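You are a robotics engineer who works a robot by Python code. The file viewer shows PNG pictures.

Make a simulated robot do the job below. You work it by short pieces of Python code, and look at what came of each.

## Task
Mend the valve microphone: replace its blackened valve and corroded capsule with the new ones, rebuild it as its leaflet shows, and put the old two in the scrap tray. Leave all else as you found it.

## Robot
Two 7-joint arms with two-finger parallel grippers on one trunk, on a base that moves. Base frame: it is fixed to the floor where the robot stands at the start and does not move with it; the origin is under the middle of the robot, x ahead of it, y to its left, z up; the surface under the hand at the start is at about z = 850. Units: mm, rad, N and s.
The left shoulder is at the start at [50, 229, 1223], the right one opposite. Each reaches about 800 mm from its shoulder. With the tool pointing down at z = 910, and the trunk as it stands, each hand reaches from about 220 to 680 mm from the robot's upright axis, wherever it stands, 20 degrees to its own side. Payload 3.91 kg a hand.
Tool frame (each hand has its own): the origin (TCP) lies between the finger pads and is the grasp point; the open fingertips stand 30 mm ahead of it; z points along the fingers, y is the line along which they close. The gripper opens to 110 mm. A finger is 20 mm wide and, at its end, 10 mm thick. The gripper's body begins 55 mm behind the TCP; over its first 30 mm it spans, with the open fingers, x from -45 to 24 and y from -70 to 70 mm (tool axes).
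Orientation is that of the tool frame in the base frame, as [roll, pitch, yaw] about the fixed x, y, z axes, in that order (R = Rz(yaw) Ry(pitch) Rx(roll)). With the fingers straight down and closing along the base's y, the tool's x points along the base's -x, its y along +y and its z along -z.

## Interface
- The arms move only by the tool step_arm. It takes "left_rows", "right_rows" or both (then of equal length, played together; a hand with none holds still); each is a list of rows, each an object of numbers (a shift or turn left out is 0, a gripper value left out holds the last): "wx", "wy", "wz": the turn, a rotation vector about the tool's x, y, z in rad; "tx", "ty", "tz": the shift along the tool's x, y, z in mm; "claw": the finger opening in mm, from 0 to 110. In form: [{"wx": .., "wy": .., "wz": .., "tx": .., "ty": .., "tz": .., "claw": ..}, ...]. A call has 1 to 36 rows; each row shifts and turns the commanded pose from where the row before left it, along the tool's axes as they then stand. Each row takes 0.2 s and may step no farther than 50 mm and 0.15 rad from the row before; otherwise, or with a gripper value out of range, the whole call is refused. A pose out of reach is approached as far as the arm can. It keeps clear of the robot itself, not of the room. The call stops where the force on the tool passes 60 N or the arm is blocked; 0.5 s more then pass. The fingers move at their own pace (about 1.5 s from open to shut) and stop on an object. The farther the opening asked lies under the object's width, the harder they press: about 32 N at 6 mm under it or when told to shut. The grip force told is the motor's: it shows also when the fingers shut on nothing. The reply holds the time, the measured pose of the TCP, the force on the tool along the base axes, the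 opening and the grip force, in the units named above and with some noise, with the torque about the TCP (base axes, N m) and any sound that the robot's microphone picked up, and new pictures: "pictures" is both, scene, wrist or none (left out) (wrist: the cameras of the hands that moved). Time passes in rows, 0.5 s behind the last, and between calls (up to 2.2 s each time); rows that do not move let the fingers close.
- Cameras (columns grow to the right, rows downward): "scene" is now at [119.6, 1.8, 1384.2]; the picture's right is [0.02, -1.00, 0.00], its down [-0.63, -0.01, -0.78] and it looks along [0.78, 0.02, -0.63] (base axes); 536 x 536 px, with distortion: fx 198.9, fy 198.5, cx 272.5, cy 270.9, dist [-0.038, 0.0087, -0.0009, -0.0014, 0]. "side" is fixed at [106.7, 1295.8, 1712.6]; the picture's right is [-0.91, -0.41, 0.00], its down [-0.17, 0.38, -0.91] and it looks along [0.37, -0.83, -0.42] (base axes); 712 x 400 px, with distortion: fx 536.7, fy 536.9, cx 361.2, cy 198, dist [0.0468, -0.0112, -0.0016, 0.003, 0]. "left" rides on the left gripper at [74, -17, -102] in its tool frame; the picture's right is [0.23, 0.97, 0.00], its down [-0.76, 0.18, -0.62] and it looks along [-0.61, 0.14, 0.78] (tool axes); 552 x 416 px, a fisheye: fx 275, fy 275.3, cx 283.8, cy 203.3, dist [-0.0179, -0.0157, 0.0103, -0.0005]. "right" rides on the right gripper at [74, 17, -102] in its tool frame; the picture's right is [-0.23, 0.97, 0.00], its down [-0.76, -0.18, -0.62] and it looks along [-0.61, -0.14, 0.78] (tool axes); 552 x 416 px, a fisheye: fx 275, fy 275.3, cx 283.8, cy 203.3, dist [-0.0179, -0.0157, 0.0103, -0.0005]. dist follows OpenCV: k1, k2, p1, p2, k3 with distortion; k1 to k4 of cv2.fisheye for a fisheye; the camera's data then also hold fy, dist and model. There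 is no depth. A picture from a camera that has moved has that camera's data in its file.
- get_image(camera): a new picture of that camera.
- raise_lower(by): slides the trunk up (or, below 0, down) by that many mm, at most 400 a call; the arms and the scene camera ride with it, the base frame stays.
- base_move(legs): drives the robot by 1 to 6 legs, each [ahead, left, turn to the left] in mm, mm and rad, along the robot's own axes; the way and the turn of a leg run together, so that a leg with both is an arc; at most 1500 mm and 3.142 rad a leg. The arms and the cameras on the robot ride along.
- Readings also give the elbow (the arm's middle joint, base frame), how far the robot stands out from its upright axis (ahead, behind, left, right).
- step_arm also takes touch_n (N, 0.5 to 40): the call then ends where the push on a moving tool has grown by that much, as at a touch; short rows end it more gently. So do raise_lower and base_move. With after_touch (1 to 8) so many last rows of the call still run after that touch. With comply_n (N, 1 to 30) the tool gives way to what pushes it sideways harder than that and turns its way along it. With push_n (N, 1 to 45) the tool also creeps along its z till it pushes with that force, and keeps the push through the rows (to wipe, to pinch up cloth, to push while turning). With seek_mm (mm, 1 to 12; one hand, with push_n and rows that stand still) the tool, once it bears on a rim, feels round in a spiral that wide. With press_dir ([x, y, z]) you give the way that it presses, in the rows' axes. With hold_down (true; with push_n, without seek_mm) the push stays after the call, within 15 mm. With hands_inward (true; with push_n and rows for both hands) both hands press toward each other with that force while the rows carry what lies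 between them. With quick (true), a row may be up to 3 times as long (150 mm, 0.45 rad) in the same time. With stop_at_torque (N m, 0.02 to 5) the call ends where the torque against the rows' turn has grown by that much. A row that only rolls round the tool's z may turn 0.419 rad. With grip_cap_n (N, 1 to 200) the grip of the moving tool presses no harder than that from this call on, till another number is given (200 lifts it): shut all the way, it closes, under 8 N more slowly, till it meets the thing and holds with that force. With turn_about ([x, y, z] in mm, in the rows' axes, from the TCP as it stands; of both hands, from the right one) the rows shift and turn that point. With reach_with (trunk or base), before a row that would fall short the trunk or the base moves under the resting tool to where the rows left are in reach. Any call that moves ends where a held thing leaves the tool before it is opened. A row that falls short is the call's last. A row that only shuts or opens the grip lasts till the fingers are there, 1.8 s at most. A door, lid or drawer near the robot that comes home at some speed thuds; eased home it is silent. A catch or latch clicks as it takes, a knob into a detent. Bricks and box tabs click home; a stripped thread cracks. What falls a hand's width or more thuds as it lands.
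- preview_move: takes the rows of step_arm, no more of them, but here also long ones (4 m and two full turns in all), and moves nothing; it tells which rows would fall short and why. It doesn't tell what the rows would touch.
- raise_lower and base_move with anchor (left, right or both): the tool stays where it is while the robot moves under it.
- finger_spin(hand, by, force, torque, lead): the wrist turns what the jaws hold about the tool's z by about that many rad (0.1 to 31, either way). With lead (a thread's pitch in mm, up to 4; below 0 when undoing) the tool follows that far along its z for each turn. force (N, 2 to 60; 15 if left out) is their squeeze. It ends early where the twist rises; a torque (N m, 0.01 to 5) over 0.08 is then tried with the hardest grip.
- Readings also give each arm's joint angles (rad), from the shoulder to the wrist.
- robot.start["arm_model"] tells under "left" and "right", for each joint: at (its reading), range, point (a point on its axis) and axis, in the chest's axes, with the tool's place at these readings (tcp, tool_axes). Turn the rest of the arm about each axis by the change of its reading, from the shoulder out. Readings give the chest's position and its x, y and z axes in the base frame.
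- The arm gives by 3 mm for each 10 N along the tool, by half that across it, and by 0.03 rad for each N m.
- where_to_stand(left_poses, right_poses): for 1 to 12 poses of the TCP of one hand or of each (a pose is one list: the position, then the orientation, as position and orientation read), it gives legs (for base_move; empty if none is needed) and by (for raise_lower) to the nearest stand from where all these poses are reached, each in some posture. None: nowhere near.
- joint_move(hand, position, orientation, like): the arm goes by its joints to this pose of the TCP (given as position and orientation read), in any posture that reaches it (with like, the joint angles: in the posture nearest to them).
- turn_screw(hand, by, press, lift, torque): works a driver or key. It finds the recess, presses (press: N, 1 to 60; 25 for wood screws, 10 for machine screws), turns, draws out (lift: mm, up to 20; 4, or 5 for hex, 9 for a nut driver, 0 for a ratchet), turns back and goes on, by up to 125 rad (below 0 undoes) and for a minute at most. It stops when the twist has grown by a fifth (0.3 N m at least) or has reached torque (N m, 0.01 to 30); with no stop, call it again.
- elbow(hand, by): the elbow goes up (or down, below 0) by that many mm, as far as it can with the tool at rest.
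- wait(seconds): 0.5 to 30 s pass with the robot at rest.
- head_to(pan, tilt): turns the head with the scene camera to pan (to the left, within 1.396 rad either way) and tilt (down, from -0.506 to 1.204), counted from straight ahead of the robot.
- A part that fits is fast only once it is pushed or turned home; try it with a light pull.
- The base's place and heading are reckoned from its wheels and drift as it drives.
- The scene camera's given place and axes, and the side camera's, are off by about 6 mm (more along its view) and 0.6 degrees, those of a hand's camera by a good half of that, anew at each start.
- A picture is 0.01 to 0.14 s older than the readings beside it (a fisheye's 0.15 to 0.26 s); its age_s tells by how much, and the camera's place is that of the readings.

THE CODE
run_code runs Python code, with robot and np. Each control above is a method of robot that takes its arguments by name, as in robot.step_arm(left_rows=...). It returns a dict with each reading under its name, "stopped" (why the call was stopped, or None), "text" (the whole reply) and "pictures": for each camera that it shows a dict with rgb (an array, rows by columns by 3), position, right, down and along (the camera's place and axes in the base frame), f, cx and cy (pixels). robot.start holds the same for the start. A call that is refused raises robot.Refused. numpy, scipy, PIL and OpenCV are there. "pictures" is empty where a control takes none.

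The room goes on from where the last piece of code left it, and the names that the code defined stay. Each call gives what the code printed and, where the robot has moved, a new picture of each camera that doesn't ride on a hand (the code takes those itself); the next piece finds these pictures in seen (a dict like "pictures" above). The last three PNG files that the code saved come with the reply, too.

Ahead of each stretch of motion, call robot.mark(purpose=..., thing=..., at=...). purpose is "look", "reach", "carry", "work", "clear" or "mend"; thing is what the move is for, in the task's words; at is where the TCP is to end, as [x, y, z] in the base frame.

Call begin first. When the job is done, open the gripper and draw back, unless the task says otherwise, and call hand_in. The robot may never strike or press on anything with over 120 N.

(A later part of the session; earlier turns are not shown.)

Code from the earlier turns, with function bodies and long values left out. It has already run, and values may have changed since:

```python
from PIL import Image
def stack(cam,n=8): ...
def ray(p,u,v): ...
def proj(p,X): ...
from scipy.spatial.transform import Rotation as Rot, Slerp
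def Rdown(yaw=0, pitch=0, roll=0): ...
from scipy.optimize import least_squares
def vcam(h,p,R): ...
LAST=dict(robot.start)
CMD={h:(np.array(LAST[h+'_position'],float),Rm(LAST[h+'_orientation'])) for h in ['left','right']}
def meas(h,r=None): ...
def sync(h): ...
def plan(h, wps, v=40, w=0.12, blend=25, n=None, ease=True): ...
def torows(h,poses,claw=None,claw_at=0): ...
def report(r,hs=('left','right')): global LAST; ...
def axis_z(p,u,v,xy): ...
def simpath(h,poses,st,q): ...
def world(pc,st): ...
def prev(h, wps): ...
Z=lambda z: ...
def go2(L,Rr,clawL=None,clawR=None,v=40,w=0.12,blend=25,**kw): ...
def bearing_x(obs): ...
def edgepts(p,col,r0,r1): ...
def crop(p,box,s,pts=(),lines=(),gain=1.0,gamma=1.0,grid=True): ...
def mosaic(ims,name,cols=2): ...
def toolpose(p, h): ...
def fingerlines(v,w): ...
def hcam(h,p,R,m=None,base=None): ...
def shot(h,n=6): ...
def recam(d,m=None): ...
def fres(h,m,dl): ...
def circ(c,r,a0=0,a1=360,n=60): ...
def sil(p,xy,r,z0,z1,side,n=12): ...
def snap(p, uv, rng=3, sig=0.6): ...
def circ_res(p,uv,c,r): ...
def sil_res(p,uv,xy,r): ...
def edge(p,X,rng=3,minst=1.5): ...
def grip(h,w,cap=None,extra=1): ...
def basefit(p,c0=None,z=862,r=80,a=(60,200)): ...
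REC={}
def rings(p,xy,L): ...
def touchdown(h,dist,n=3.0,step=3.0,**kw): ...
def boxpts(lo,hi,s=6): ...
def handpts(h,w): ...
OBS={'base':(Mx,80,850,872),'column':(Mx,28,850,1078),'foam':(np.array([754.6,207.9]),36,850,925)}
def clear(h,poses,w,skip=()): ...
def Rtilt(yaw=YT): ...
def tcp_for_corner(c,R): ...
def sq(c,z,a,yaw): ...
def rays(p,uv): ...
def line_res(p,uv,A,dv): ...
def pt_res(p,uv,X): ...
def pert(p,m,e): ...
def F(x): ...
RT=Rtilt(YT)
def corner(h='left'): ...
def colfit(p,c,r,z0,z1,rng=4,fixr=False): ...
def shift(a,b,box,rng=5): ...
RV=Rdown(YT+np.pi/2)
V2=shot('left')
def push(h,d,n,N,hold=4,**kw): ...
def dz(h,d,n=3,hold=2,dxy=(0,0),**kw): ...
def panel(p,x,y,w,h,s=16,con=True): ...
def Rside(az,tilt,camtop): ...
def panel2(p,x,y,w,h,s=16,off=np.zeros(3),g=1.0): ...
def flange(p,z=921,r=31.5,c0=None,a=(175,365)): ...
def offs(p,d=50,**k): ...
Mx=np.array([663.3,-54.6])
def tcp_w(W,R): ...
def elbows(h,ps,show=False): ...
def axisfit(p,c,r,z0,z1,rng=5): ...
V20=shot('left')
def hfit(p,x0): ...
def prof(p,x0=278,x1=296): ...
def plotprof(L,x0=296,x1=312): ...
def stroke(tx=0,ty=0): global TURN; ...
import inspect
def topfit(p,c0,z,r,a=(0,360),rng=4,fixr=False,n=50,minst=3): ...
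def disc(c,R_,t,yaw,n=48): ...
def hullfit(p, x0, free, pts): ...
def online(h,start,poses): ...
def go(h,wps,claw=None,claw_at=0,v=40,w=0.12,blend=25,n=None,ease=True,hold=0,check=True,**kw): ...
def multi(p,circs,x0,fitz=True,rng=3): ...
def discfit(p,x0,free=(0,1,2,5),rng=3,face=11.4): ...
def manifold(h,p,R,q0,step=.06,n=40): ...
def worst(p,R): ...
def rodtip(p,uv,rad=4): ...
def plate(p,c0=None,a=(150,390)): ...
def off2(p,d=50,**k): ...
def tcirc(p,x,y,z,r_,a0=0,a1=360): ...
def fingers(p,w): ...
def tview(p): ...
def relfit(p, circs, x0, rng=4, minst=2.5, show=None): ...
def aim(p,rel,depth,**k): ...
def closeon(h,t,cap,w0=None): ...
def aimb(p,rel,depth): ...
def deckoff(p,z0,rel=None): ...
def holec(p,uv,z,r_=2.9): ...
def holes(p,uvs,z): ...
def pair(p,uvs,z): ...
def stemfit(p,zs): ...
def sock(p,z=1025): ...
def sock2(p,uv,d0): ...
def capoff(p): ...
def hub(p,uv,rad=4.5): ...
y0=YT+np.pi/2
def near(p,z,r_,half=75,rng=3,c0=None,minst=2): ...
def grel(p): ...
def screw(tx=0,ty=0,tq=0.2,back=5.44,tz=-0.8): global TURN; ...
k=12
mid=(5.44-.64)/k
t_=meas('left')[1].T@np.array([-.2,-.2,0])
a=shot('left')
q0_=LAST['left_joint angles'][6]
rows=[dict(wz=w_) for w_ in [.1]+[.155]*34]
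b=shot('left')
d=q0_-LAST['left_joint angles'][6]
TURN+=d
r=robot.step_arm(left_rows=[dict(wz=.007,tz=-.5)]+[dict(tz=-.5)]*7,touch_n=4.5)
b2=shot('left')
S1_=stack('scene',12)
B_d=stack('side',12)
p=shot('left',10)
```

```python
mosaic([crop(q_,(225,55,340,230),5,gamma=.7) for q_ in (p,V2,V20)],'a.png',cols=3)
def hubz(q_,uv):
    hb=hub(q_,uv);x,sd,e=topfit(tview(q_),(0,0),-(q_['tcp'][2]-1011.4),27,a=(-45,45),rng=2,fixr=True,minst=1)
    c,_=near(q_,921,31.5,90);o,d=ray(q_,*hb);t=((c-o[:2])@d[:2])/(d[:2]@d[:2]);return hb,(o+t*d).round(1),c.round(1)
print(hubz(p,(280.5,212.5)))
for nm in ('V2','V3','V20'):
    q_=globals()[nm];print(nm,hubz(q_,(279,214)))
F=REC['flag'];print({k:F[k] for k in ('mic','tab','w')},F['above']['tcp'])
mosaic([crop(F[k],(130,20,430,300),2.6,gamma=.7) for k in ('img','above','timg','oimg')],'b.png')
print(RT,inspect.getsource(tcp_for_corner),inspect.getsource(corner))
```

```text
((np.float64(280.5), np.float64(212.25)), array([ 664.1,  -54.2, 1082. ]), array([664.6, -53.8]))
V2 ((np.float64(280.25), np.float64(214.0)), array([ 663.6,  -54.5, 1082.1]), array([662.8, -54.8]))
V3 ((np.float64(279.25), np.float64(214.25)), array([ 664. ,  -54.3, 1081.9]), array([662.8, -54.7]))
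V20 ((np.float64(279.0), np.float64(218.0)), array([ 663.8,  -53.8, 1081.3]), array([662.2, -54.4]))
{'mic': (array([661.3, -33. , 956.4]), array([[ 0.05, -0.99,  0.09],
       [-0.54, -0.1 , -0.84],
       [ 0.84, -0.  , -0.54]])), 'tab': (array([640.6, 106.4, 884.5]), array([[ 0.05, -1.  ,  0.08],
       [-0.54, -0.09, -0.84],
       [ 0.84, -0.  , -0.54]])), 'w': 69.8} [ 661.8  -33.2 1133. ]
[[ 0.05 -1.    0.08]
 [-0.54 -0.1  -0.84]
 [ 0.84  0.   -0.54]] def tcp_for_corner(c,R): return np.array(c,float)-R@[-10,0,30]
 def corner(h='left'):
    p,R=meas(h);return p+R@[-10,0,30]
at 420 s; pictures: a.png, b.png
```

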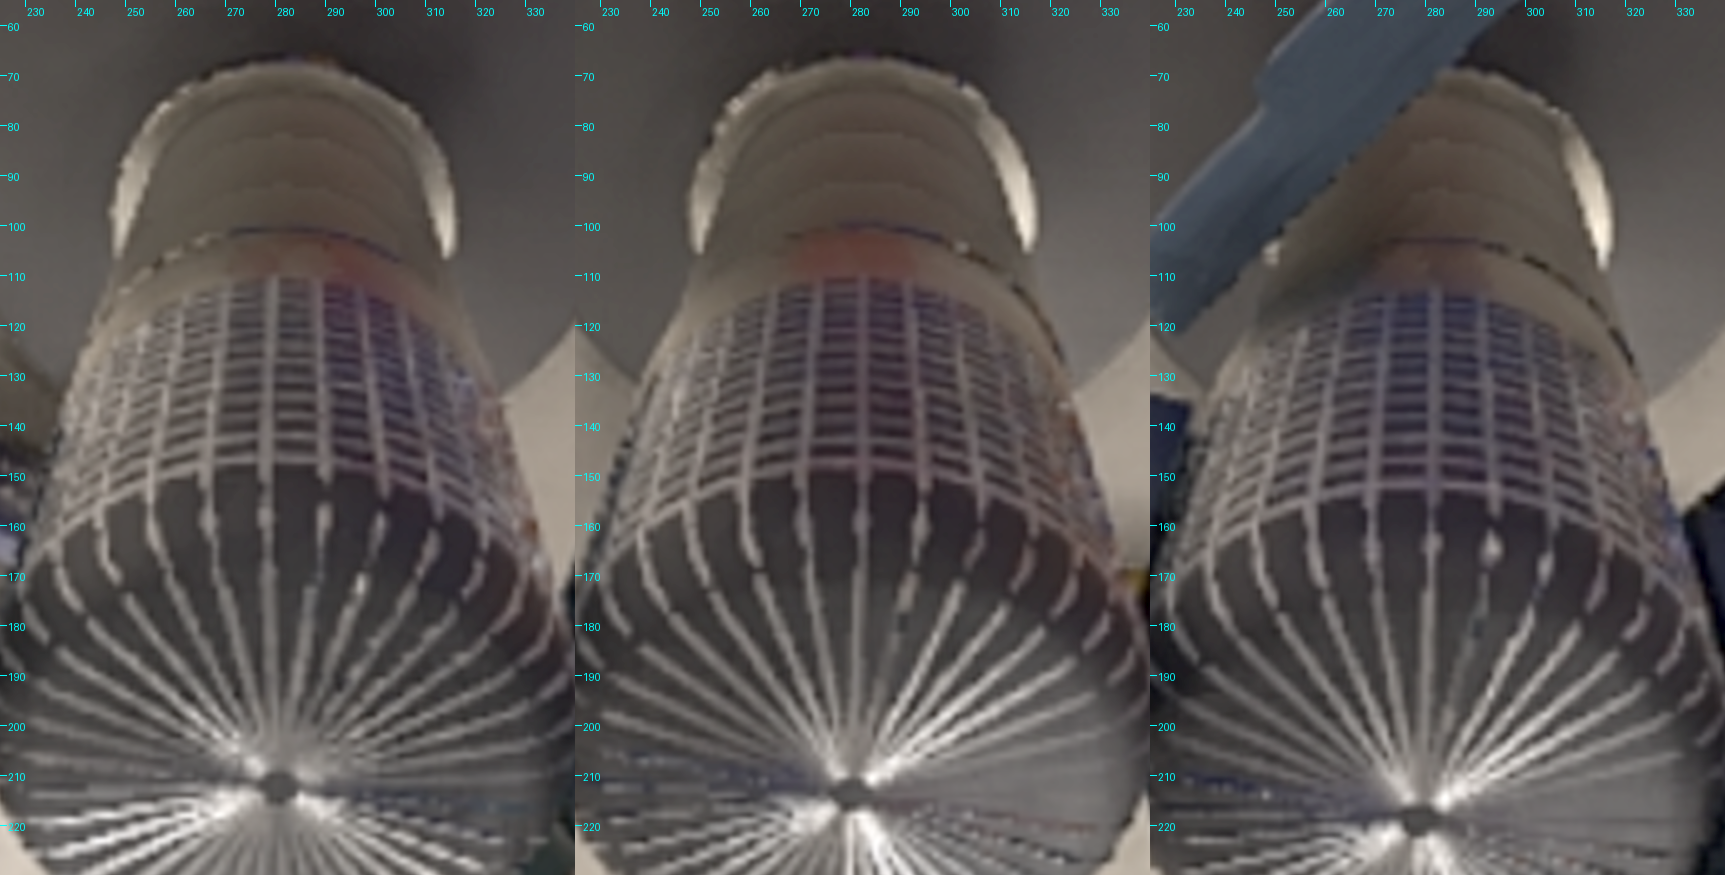

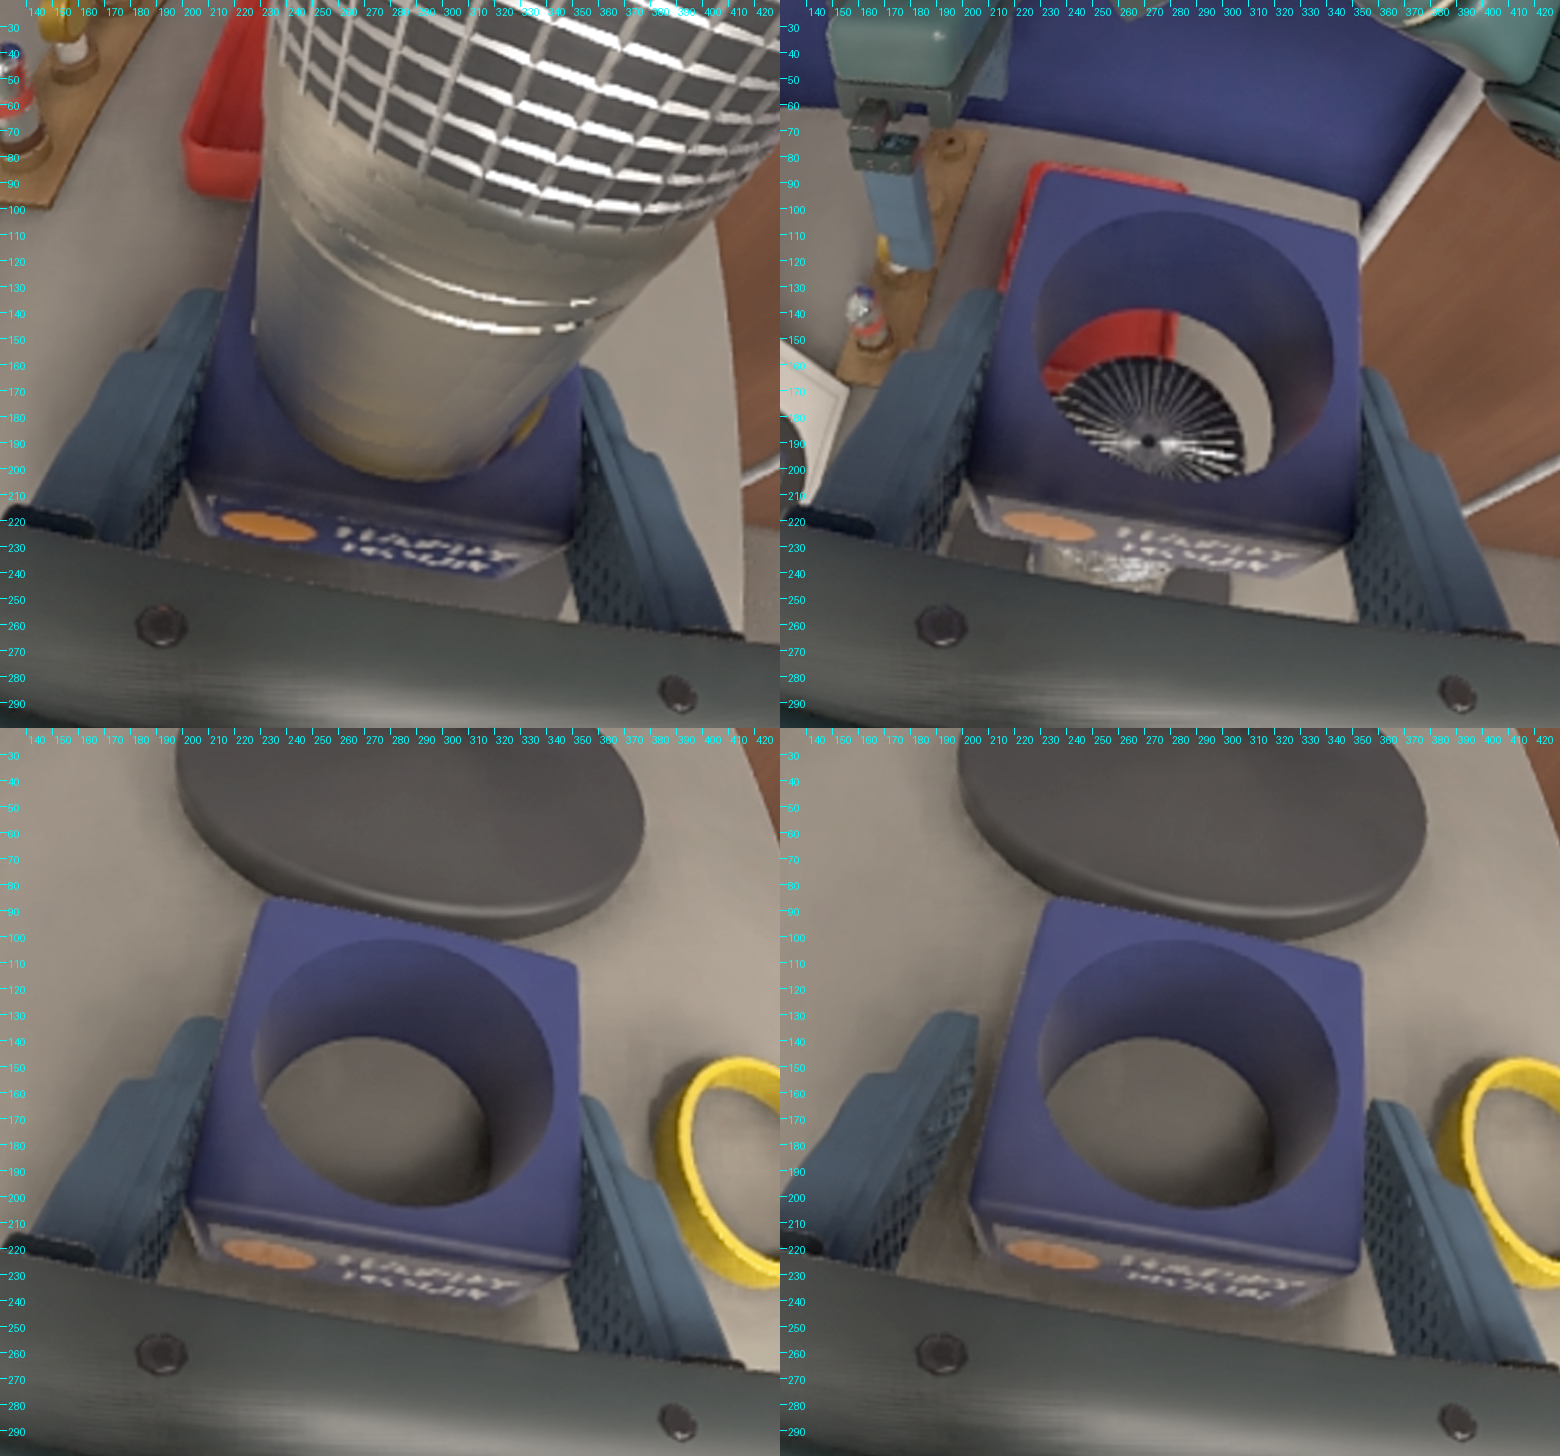

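```python
def wfit(p,circs,x0,rng=4,minst=1.5,show=None,box=(170,60,390,260),s=4):
    x=np.array(x0,float)
    for it in range(4):
        es=[edge(p,circ((*x[:2],z+x[2]),r_,*a,40),rng if it==0 else (2 if it==1 else 1.3),minst) for z,r_,a in circs]
        f=lambda y:np.concatenate([circ_res(p,e,[y[0],y[1],z+y[2]],r_) for e,(z,r_,a) in zip(es,circs) if len(e)])
        so=least_squares(f,x,loss='soft_l1',f_scale=.3);x=so.x
    if show is not None: show.append(crop(p,box,s,gamma=.7,pts=np.concatenate(es),lines=[proj(p,circ((*x[:2],z+x[2]),r_,*a)) for z,r_,a in circs]))
    return x,(p['R'].T@(x-p['tcp'])).round(2),round(float(np.std(so.fun)),2)
FG=[(0,28.4,(0,360)),(-40,28.4,(200,340))]
ims=[]
for k in ('oimg','timg'): print(k,wfit(F[k],FG,(643.5,86,891),show=ims))
mosaic(ims,'a.png')
OBS['column']=(np.array(Mx),27,850,1082);OBS.pop('grille',None)
CMD['left']=(np.array([663.5,-53.2,1067.3]),CMD['left'][1]);c=CMD['left'][0].copy()
tF=np.array([640.6,106.4,884.5])
wL=[(c*[1,1,0]+Z(1126),Rdown(y0+.2)),((648,60,1090),Rot.from_matrix([RV,RT]).mean().as_matrix()),(tF+[0,6,70],RT),(tF+Z(3),RT)]
a=plan('left',wL,v=[22,40,40,18],blend=16);print(len(a),clear('left',a[2:],84,skip=('flag',)))
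print(robot.preview_move(left_rows=torows('left',a))['text'])
```

```text
oimg (array([641.39,  85.27, 891.47]), array([16.7 ,  0.43, 14.21]), 0.18)
timg (array([643.  ,  85.49, 890.76]), array([16.63, -0.45, 14.33]), 0.17)
18 {('body', 'foam'): 17.0, ('fing', 'table'): 12.9, ('fing', 'column'): 14.3, ('fing', 'ring'): 21.7}
every row is in reach
at 420 s; pictures: scene, side, a.png
```

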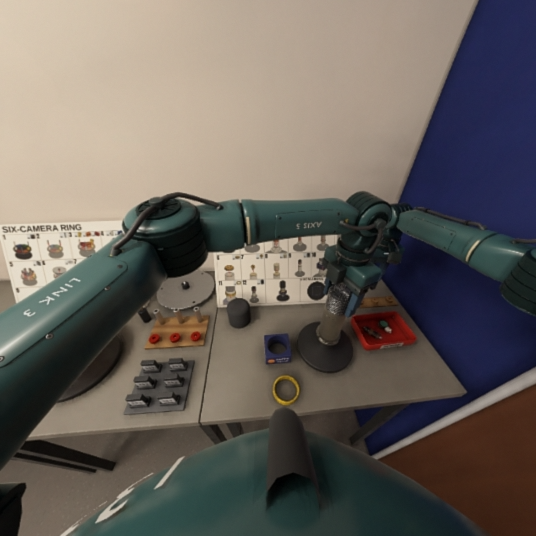

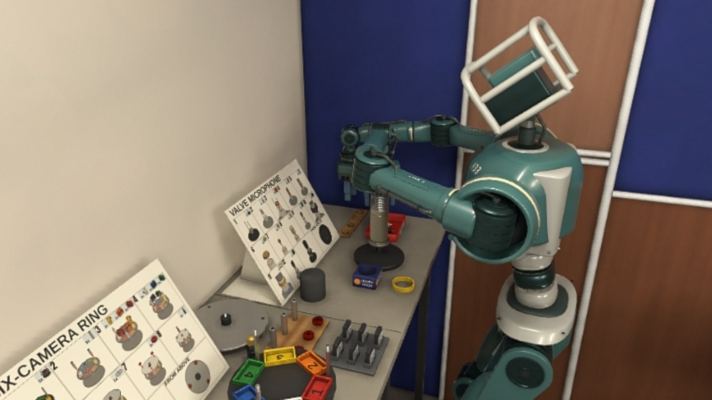

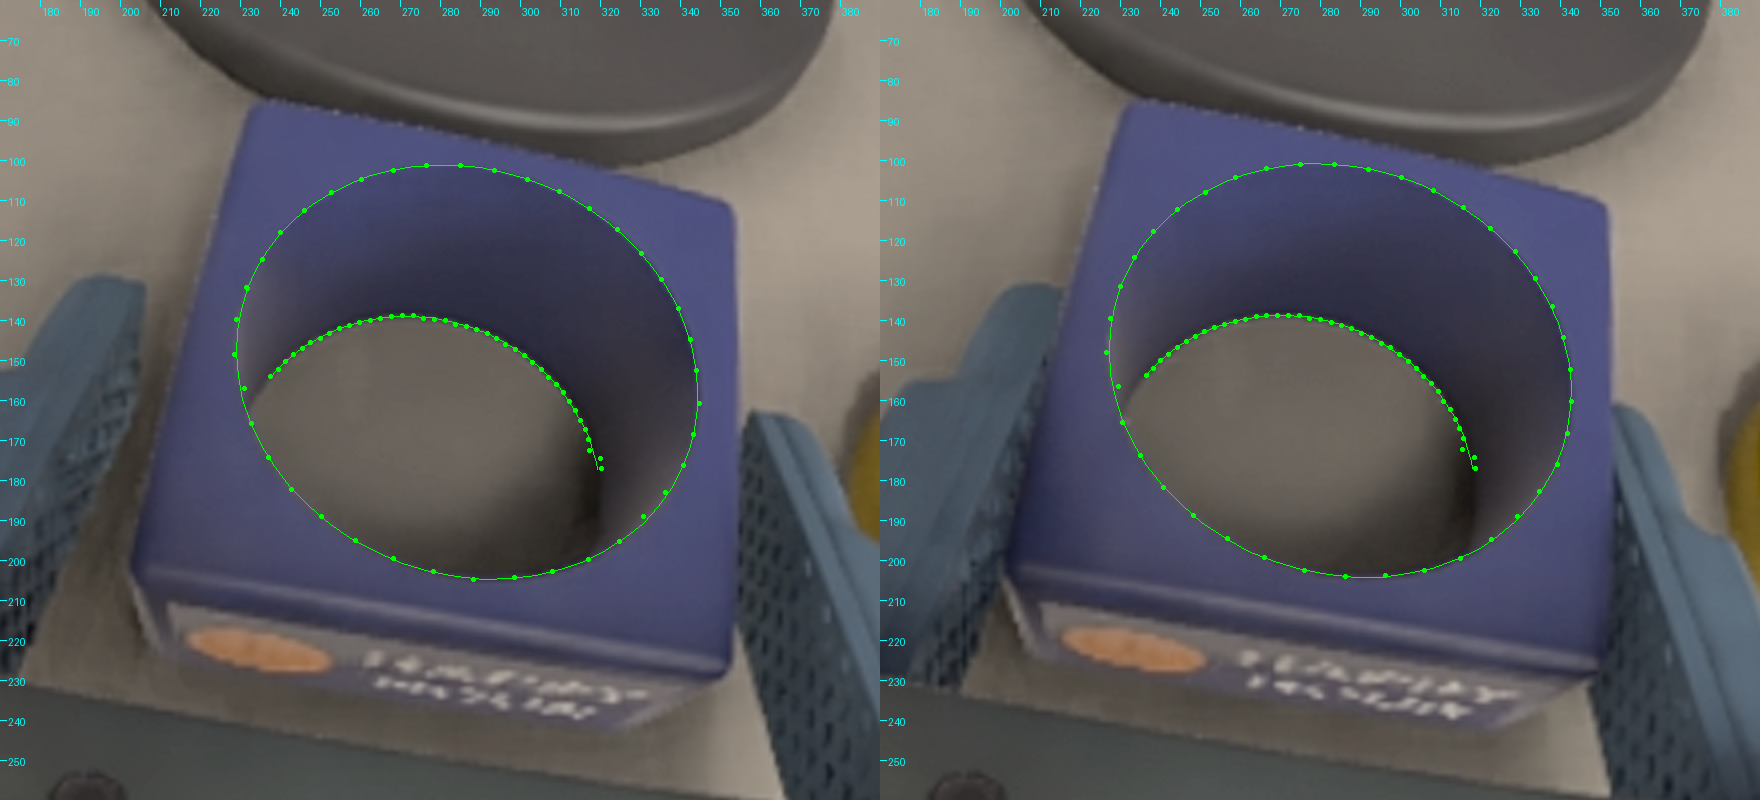

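```python
import inspect
for k in ['flag','ring','foam']:
    for kk in ['mic','above','tab','w']:
        if kk in REC[k]:
            v=REC[k][kk]
            print(k,kk, v if not isinstance(v,dict) else {a:b for a,b in v.items() if a in('tcp','w')})
ims=[]
for k in ['flag','ring','foam']:
    for kk in ['img','timg']:
        ims.append(Image.fromarray(REC[k][kk]['rgb']))
mosaic(ims,'a.png',2)
s=stack('scene',4);d=stack('side',4)
mosaic([crop(s,(150,130,400,380),3),crop(d,(230,100,480,350),3)],'b.png',2)
```

```text
flag mic (array([661.3, -33. , 956.4]), array([[ 0.05, -0.99,  0.09],
       [-0.54, -0.1 , -0.84],
       [ 0.84, -0.  , -0.54]]))
flag above {'tcp': array([ 661.8,  -33.2, 1133. ]), 'w': 69.8}
flag tab (array([640.6, 106.4, 884.5]), array([[ 0.05, -1.  ,  0.08],
       [-0.54, -0.09, -0.84],
       [ 0.84, -0.  , -0.54]]))
flag w 69.8
ring mic (array([662. , -33.7, 990.7]), array([[ 0.05, -0.99,  0.09],
       [-0.54, -0.1 , -0.84],
       [ 0.84, -0.  , -0.54]]))
ring above {'tcp': array([ 661.8,  -35.6, 1123.4]), 'w': 62.2}
ring tab (array([536.3,  81.7, 880.4]), array([[ 0.05, -0.99,  0.09],
       [-0.54, -0.1 , -0.84],
       [ 0.84, -0.  , -0.54]]))
ring w 62.2
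foam mic (array([ 663.1,  -52.9, 1069.4]), array([[-1.  , -0.08, -0.  ],
       [-0.08,  1.  , -0.  ],
       [ 0.  , -0.  , -1.  ]]))
foam tab (array([754.6, 207.9, 899.5]), array([[-1.  , -0.08, -0.  ],
       [-0.08,  1.  , -0.  ],
       [ 0.  , -0.  , -1.  ]]))
foam w 71.8
at 420 s; pictures: a.png, b.png
```

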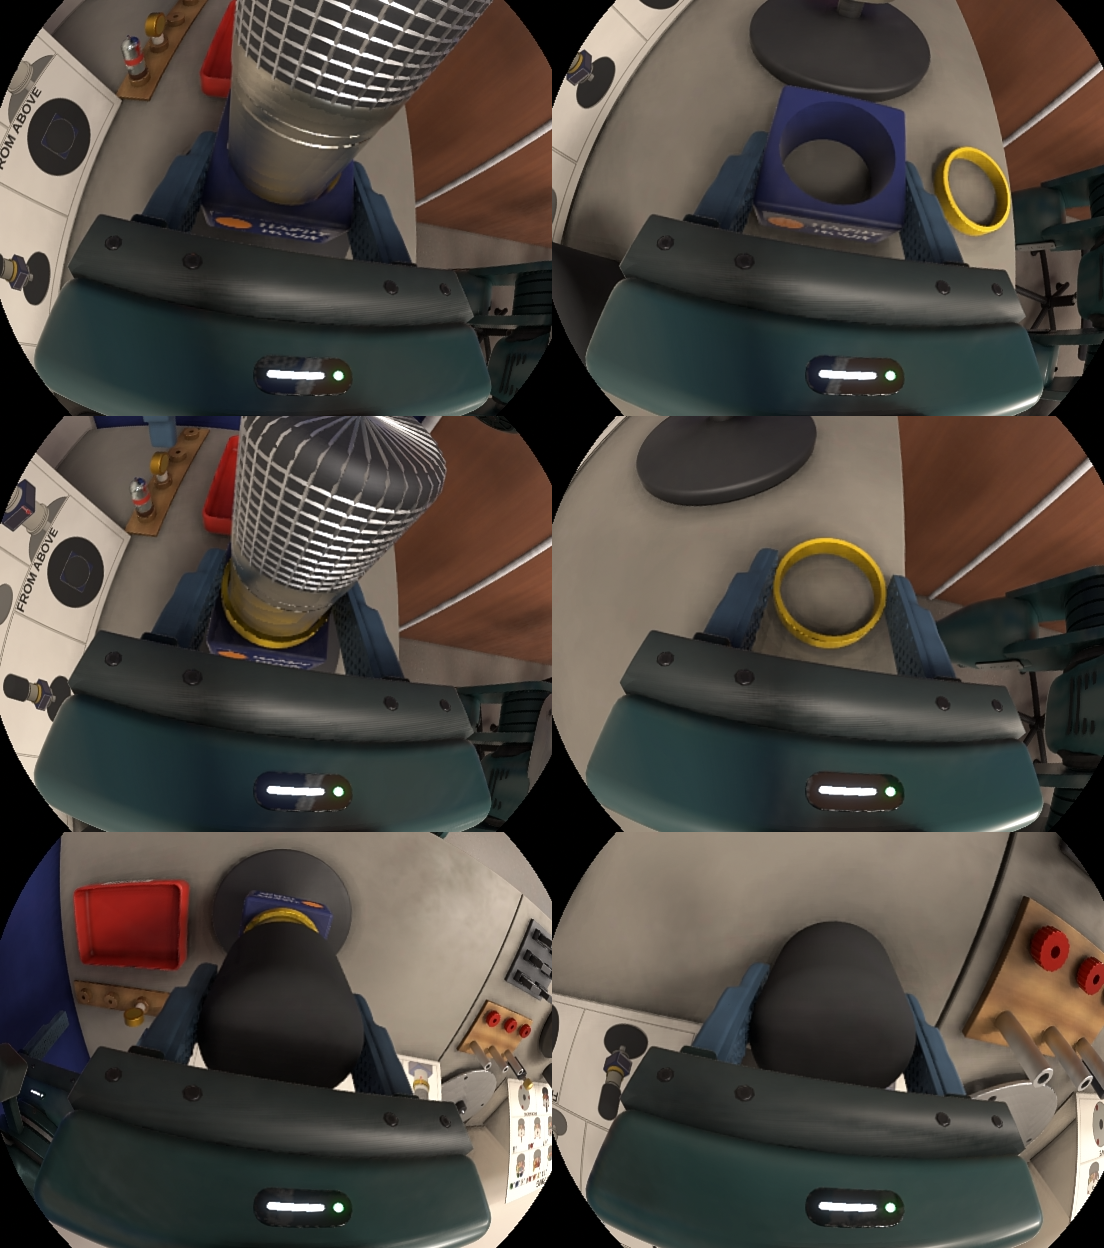

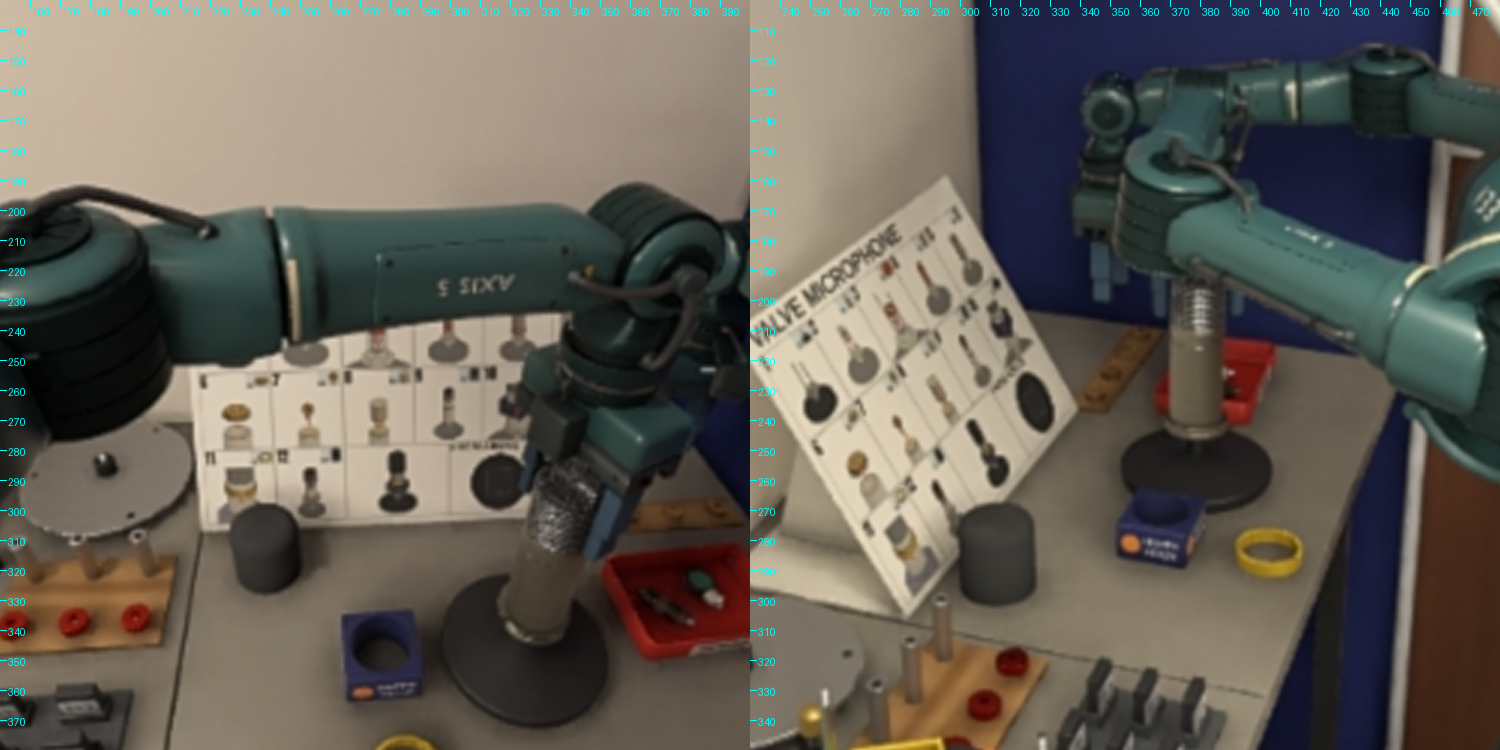

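```python
tF=np.array([640.6,106.4,884.5])
robot.mark(purpose='reach',thing='flag',at=tF.tolist())
r=go('left',wL,v=[22,40,40,18],blend=16,claw=84,claw_at=3,hold=1)
p=shot('left');sh=[]
FG=[(0,28.4,(0,360)),(-40,28.4,(200,340))]
print(wfit(p,FG,(643.5,86,891),show=sh))
print(wfit(REC['flag']['timg'],FG,(643.5,86,891),show=sh))
mosaic(sh+[Image.fromarray(p['rgb'])],'a.png',2)
```

```text
left p [639.7 106.  886.2] err [-0.9 -0.4 -1.3] rot [-4.  1.  1.] F [0.3, 0.6, 0.3] T [0.01, -0.01, -0.01] w 84.6 g 0.1 elb [457.6, 510.8, 1063.5]
  >> left joints allow a turn about the tool's z of: [1.92, -5.934]
(array([641.69,  84.66, 890.43]), array([15.08,  0.11, 15.81]), 0.17)
(array([643.  ,  85.49, 890.76]), array([16.63, -0.45, 14.33]), 0.17)
at 424 s; pictures: scene, side, a.png
```

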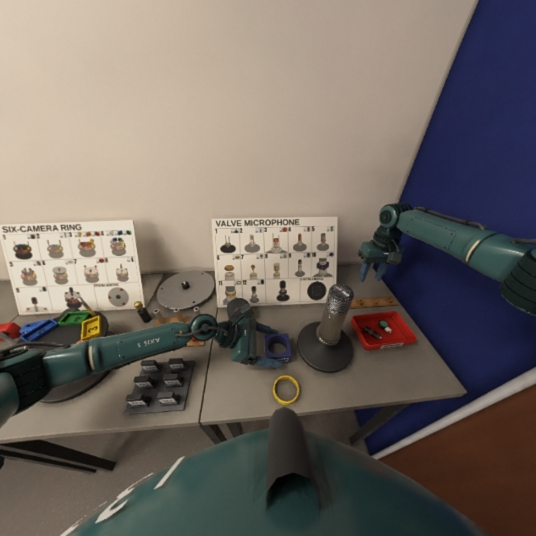

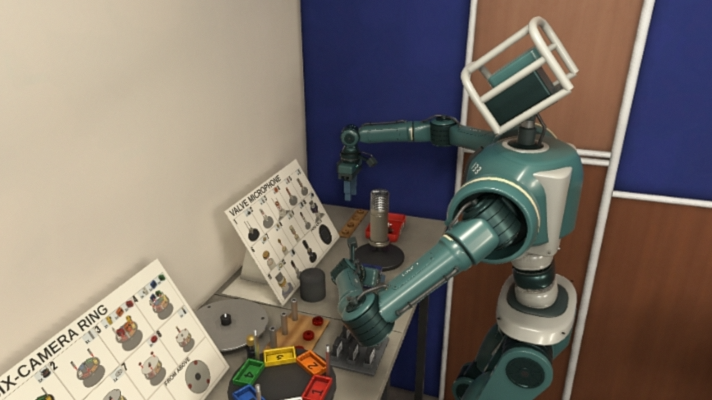

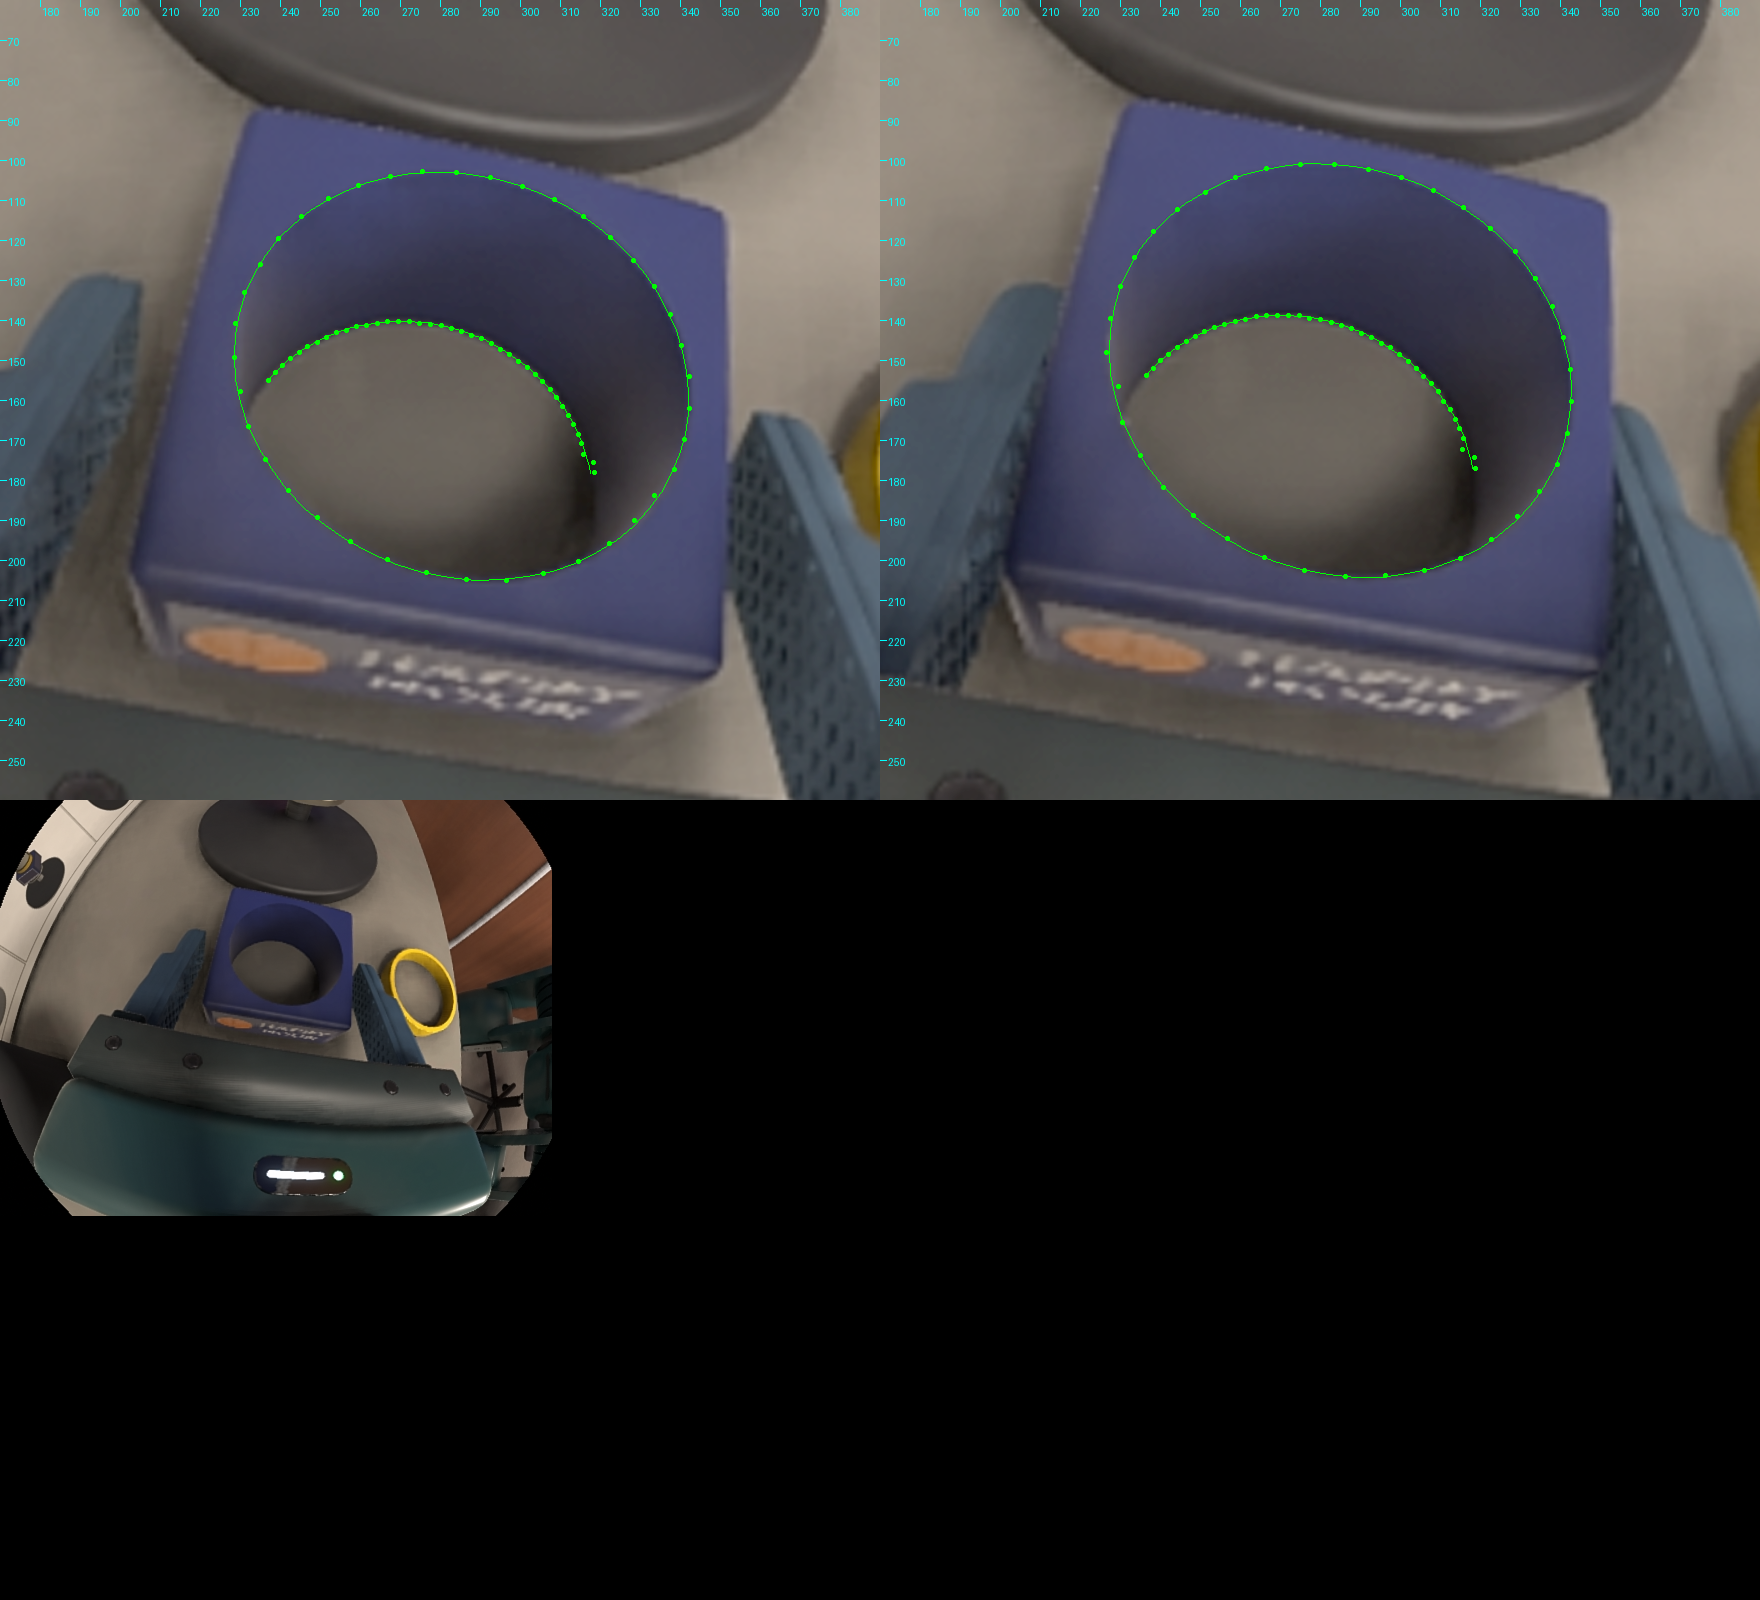

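```python
r=closeon('left',(-1.4,0.4,1.3),20)
p=shot('left');REC['flag']['img2']=p;sh=[]
print(wfit(p,FG,(642,85,890.5),show=sh))
c=CMD['left'][0]
aF=np.array([661.5,-33.3,1124.])
wl=[(c+Z(60),RT),((645,75,1134),RT),((661.5,-33.3,1134),RT),(aF,RT)]
ps=plan('left',wl,v=[30,45,35,15],blend=22)
print(len(ps));print(np.array([q[0] for q in ps]).round(1))
print(robot.preview_move(left_rows=torows('left',ps,None,0))['text'])
```

```text
left p [640.7 106.4 885.3] err [ 0.47  0.37 -0.32] rot [-5. -0. -1.] F [-0.1, -0.8, 0.1] T [-0.04, 0.01, 0.0] w 69.3 g 17.4 elb [462.4, 502.9, 1066.5]
  >> left joints allow a turn about the tool's z of: [1.92, -5.934]
(array([643.05,  84.9 , 891.33]), array([16.69, -0.27, 15.02]), 0.18)
13
[[ 640.2  106.   893.8]
 [ 640.2  106.   913. ]
 [ 640.3  105.3  943.7]
 [ 641.1  100.6  978.4]
 [ 642.1   94.  1018.9]
 [ 643.1   87.3 1059.4]
 [ 644.1   80.6 1099.9]
 [ 646.    68.7 1129.9]
 [ 650.6   38.4 1134. ]
 [ 655.4    6.8 1134. ]
 [ 660.3  -25.4 1133.2]
 [ 661.5  -33.3 1128.1]
 [ 661.5  -33.3 1124. ]]
every row is in reach
at 425 s; pictures: scene, side
```

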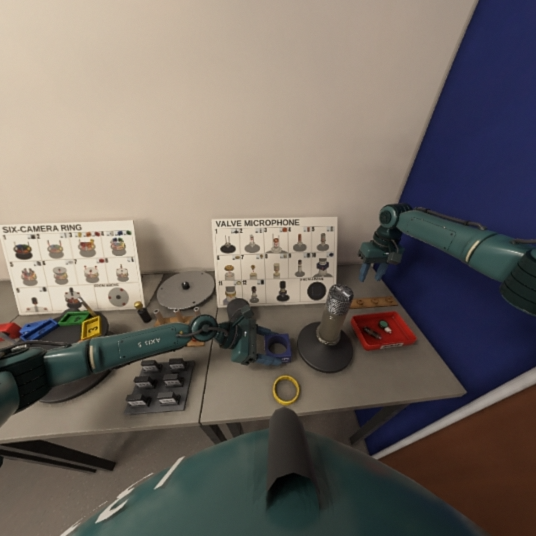

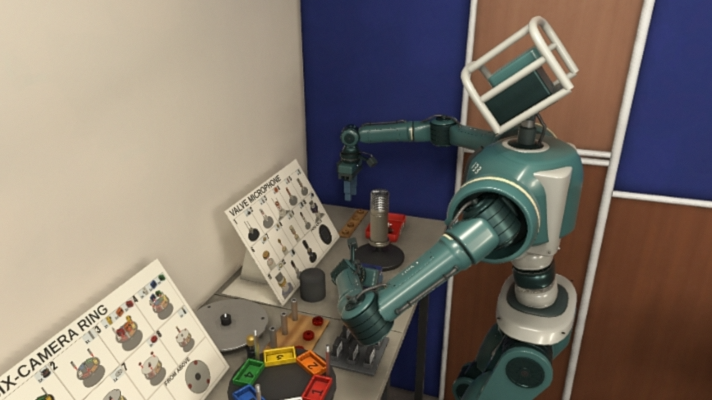

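```python
robot.mark(purpose='carry',thing='flag',at=[661.5,-33.3,956.5])
r=go('left',wl,v=[30,45,35,15],blend=22,hold=1)
p=shot('left');sh=[]
x,t,sd=wfit(p,FG[:1],p['tcp']+p['R']@[16.69,-.27,15.02],show=sh);print(x,t,sd)
sh.append(crop(p,(170,60,390,260),4,gamma=.7,lines=[proj(p,circ((*Mx,1068),27,0,360))],pts=[proj(p,np.array([[*Mx,1082.]]))[0]]))
sh.append(crop(REC['flag']['above'],(170,60,390,260),4,gamma=.7))
sh.append(Image.fromarray(p['rgb']))
mosaic(sh,'a.png',2)
```

```text
left p [ 662.9  -34.5 1125.5] err [ 1.4 -1.2  1.5] rot [-5. -0. -1.] F [-0.2, 1.0, -1.7] T [0.01, -0.01, 0.01] w 69.3 g 18.4 elb [562.0, 411.0, 1178.8]
  >> left joints allow a turn about the tool's z of: [2.793, -3.142]
[ 665.23  -56.1  1131.55] [16.75 -0.24 15.1 ] 0.2
at 428 s; pictures: scene, side, a.png
```

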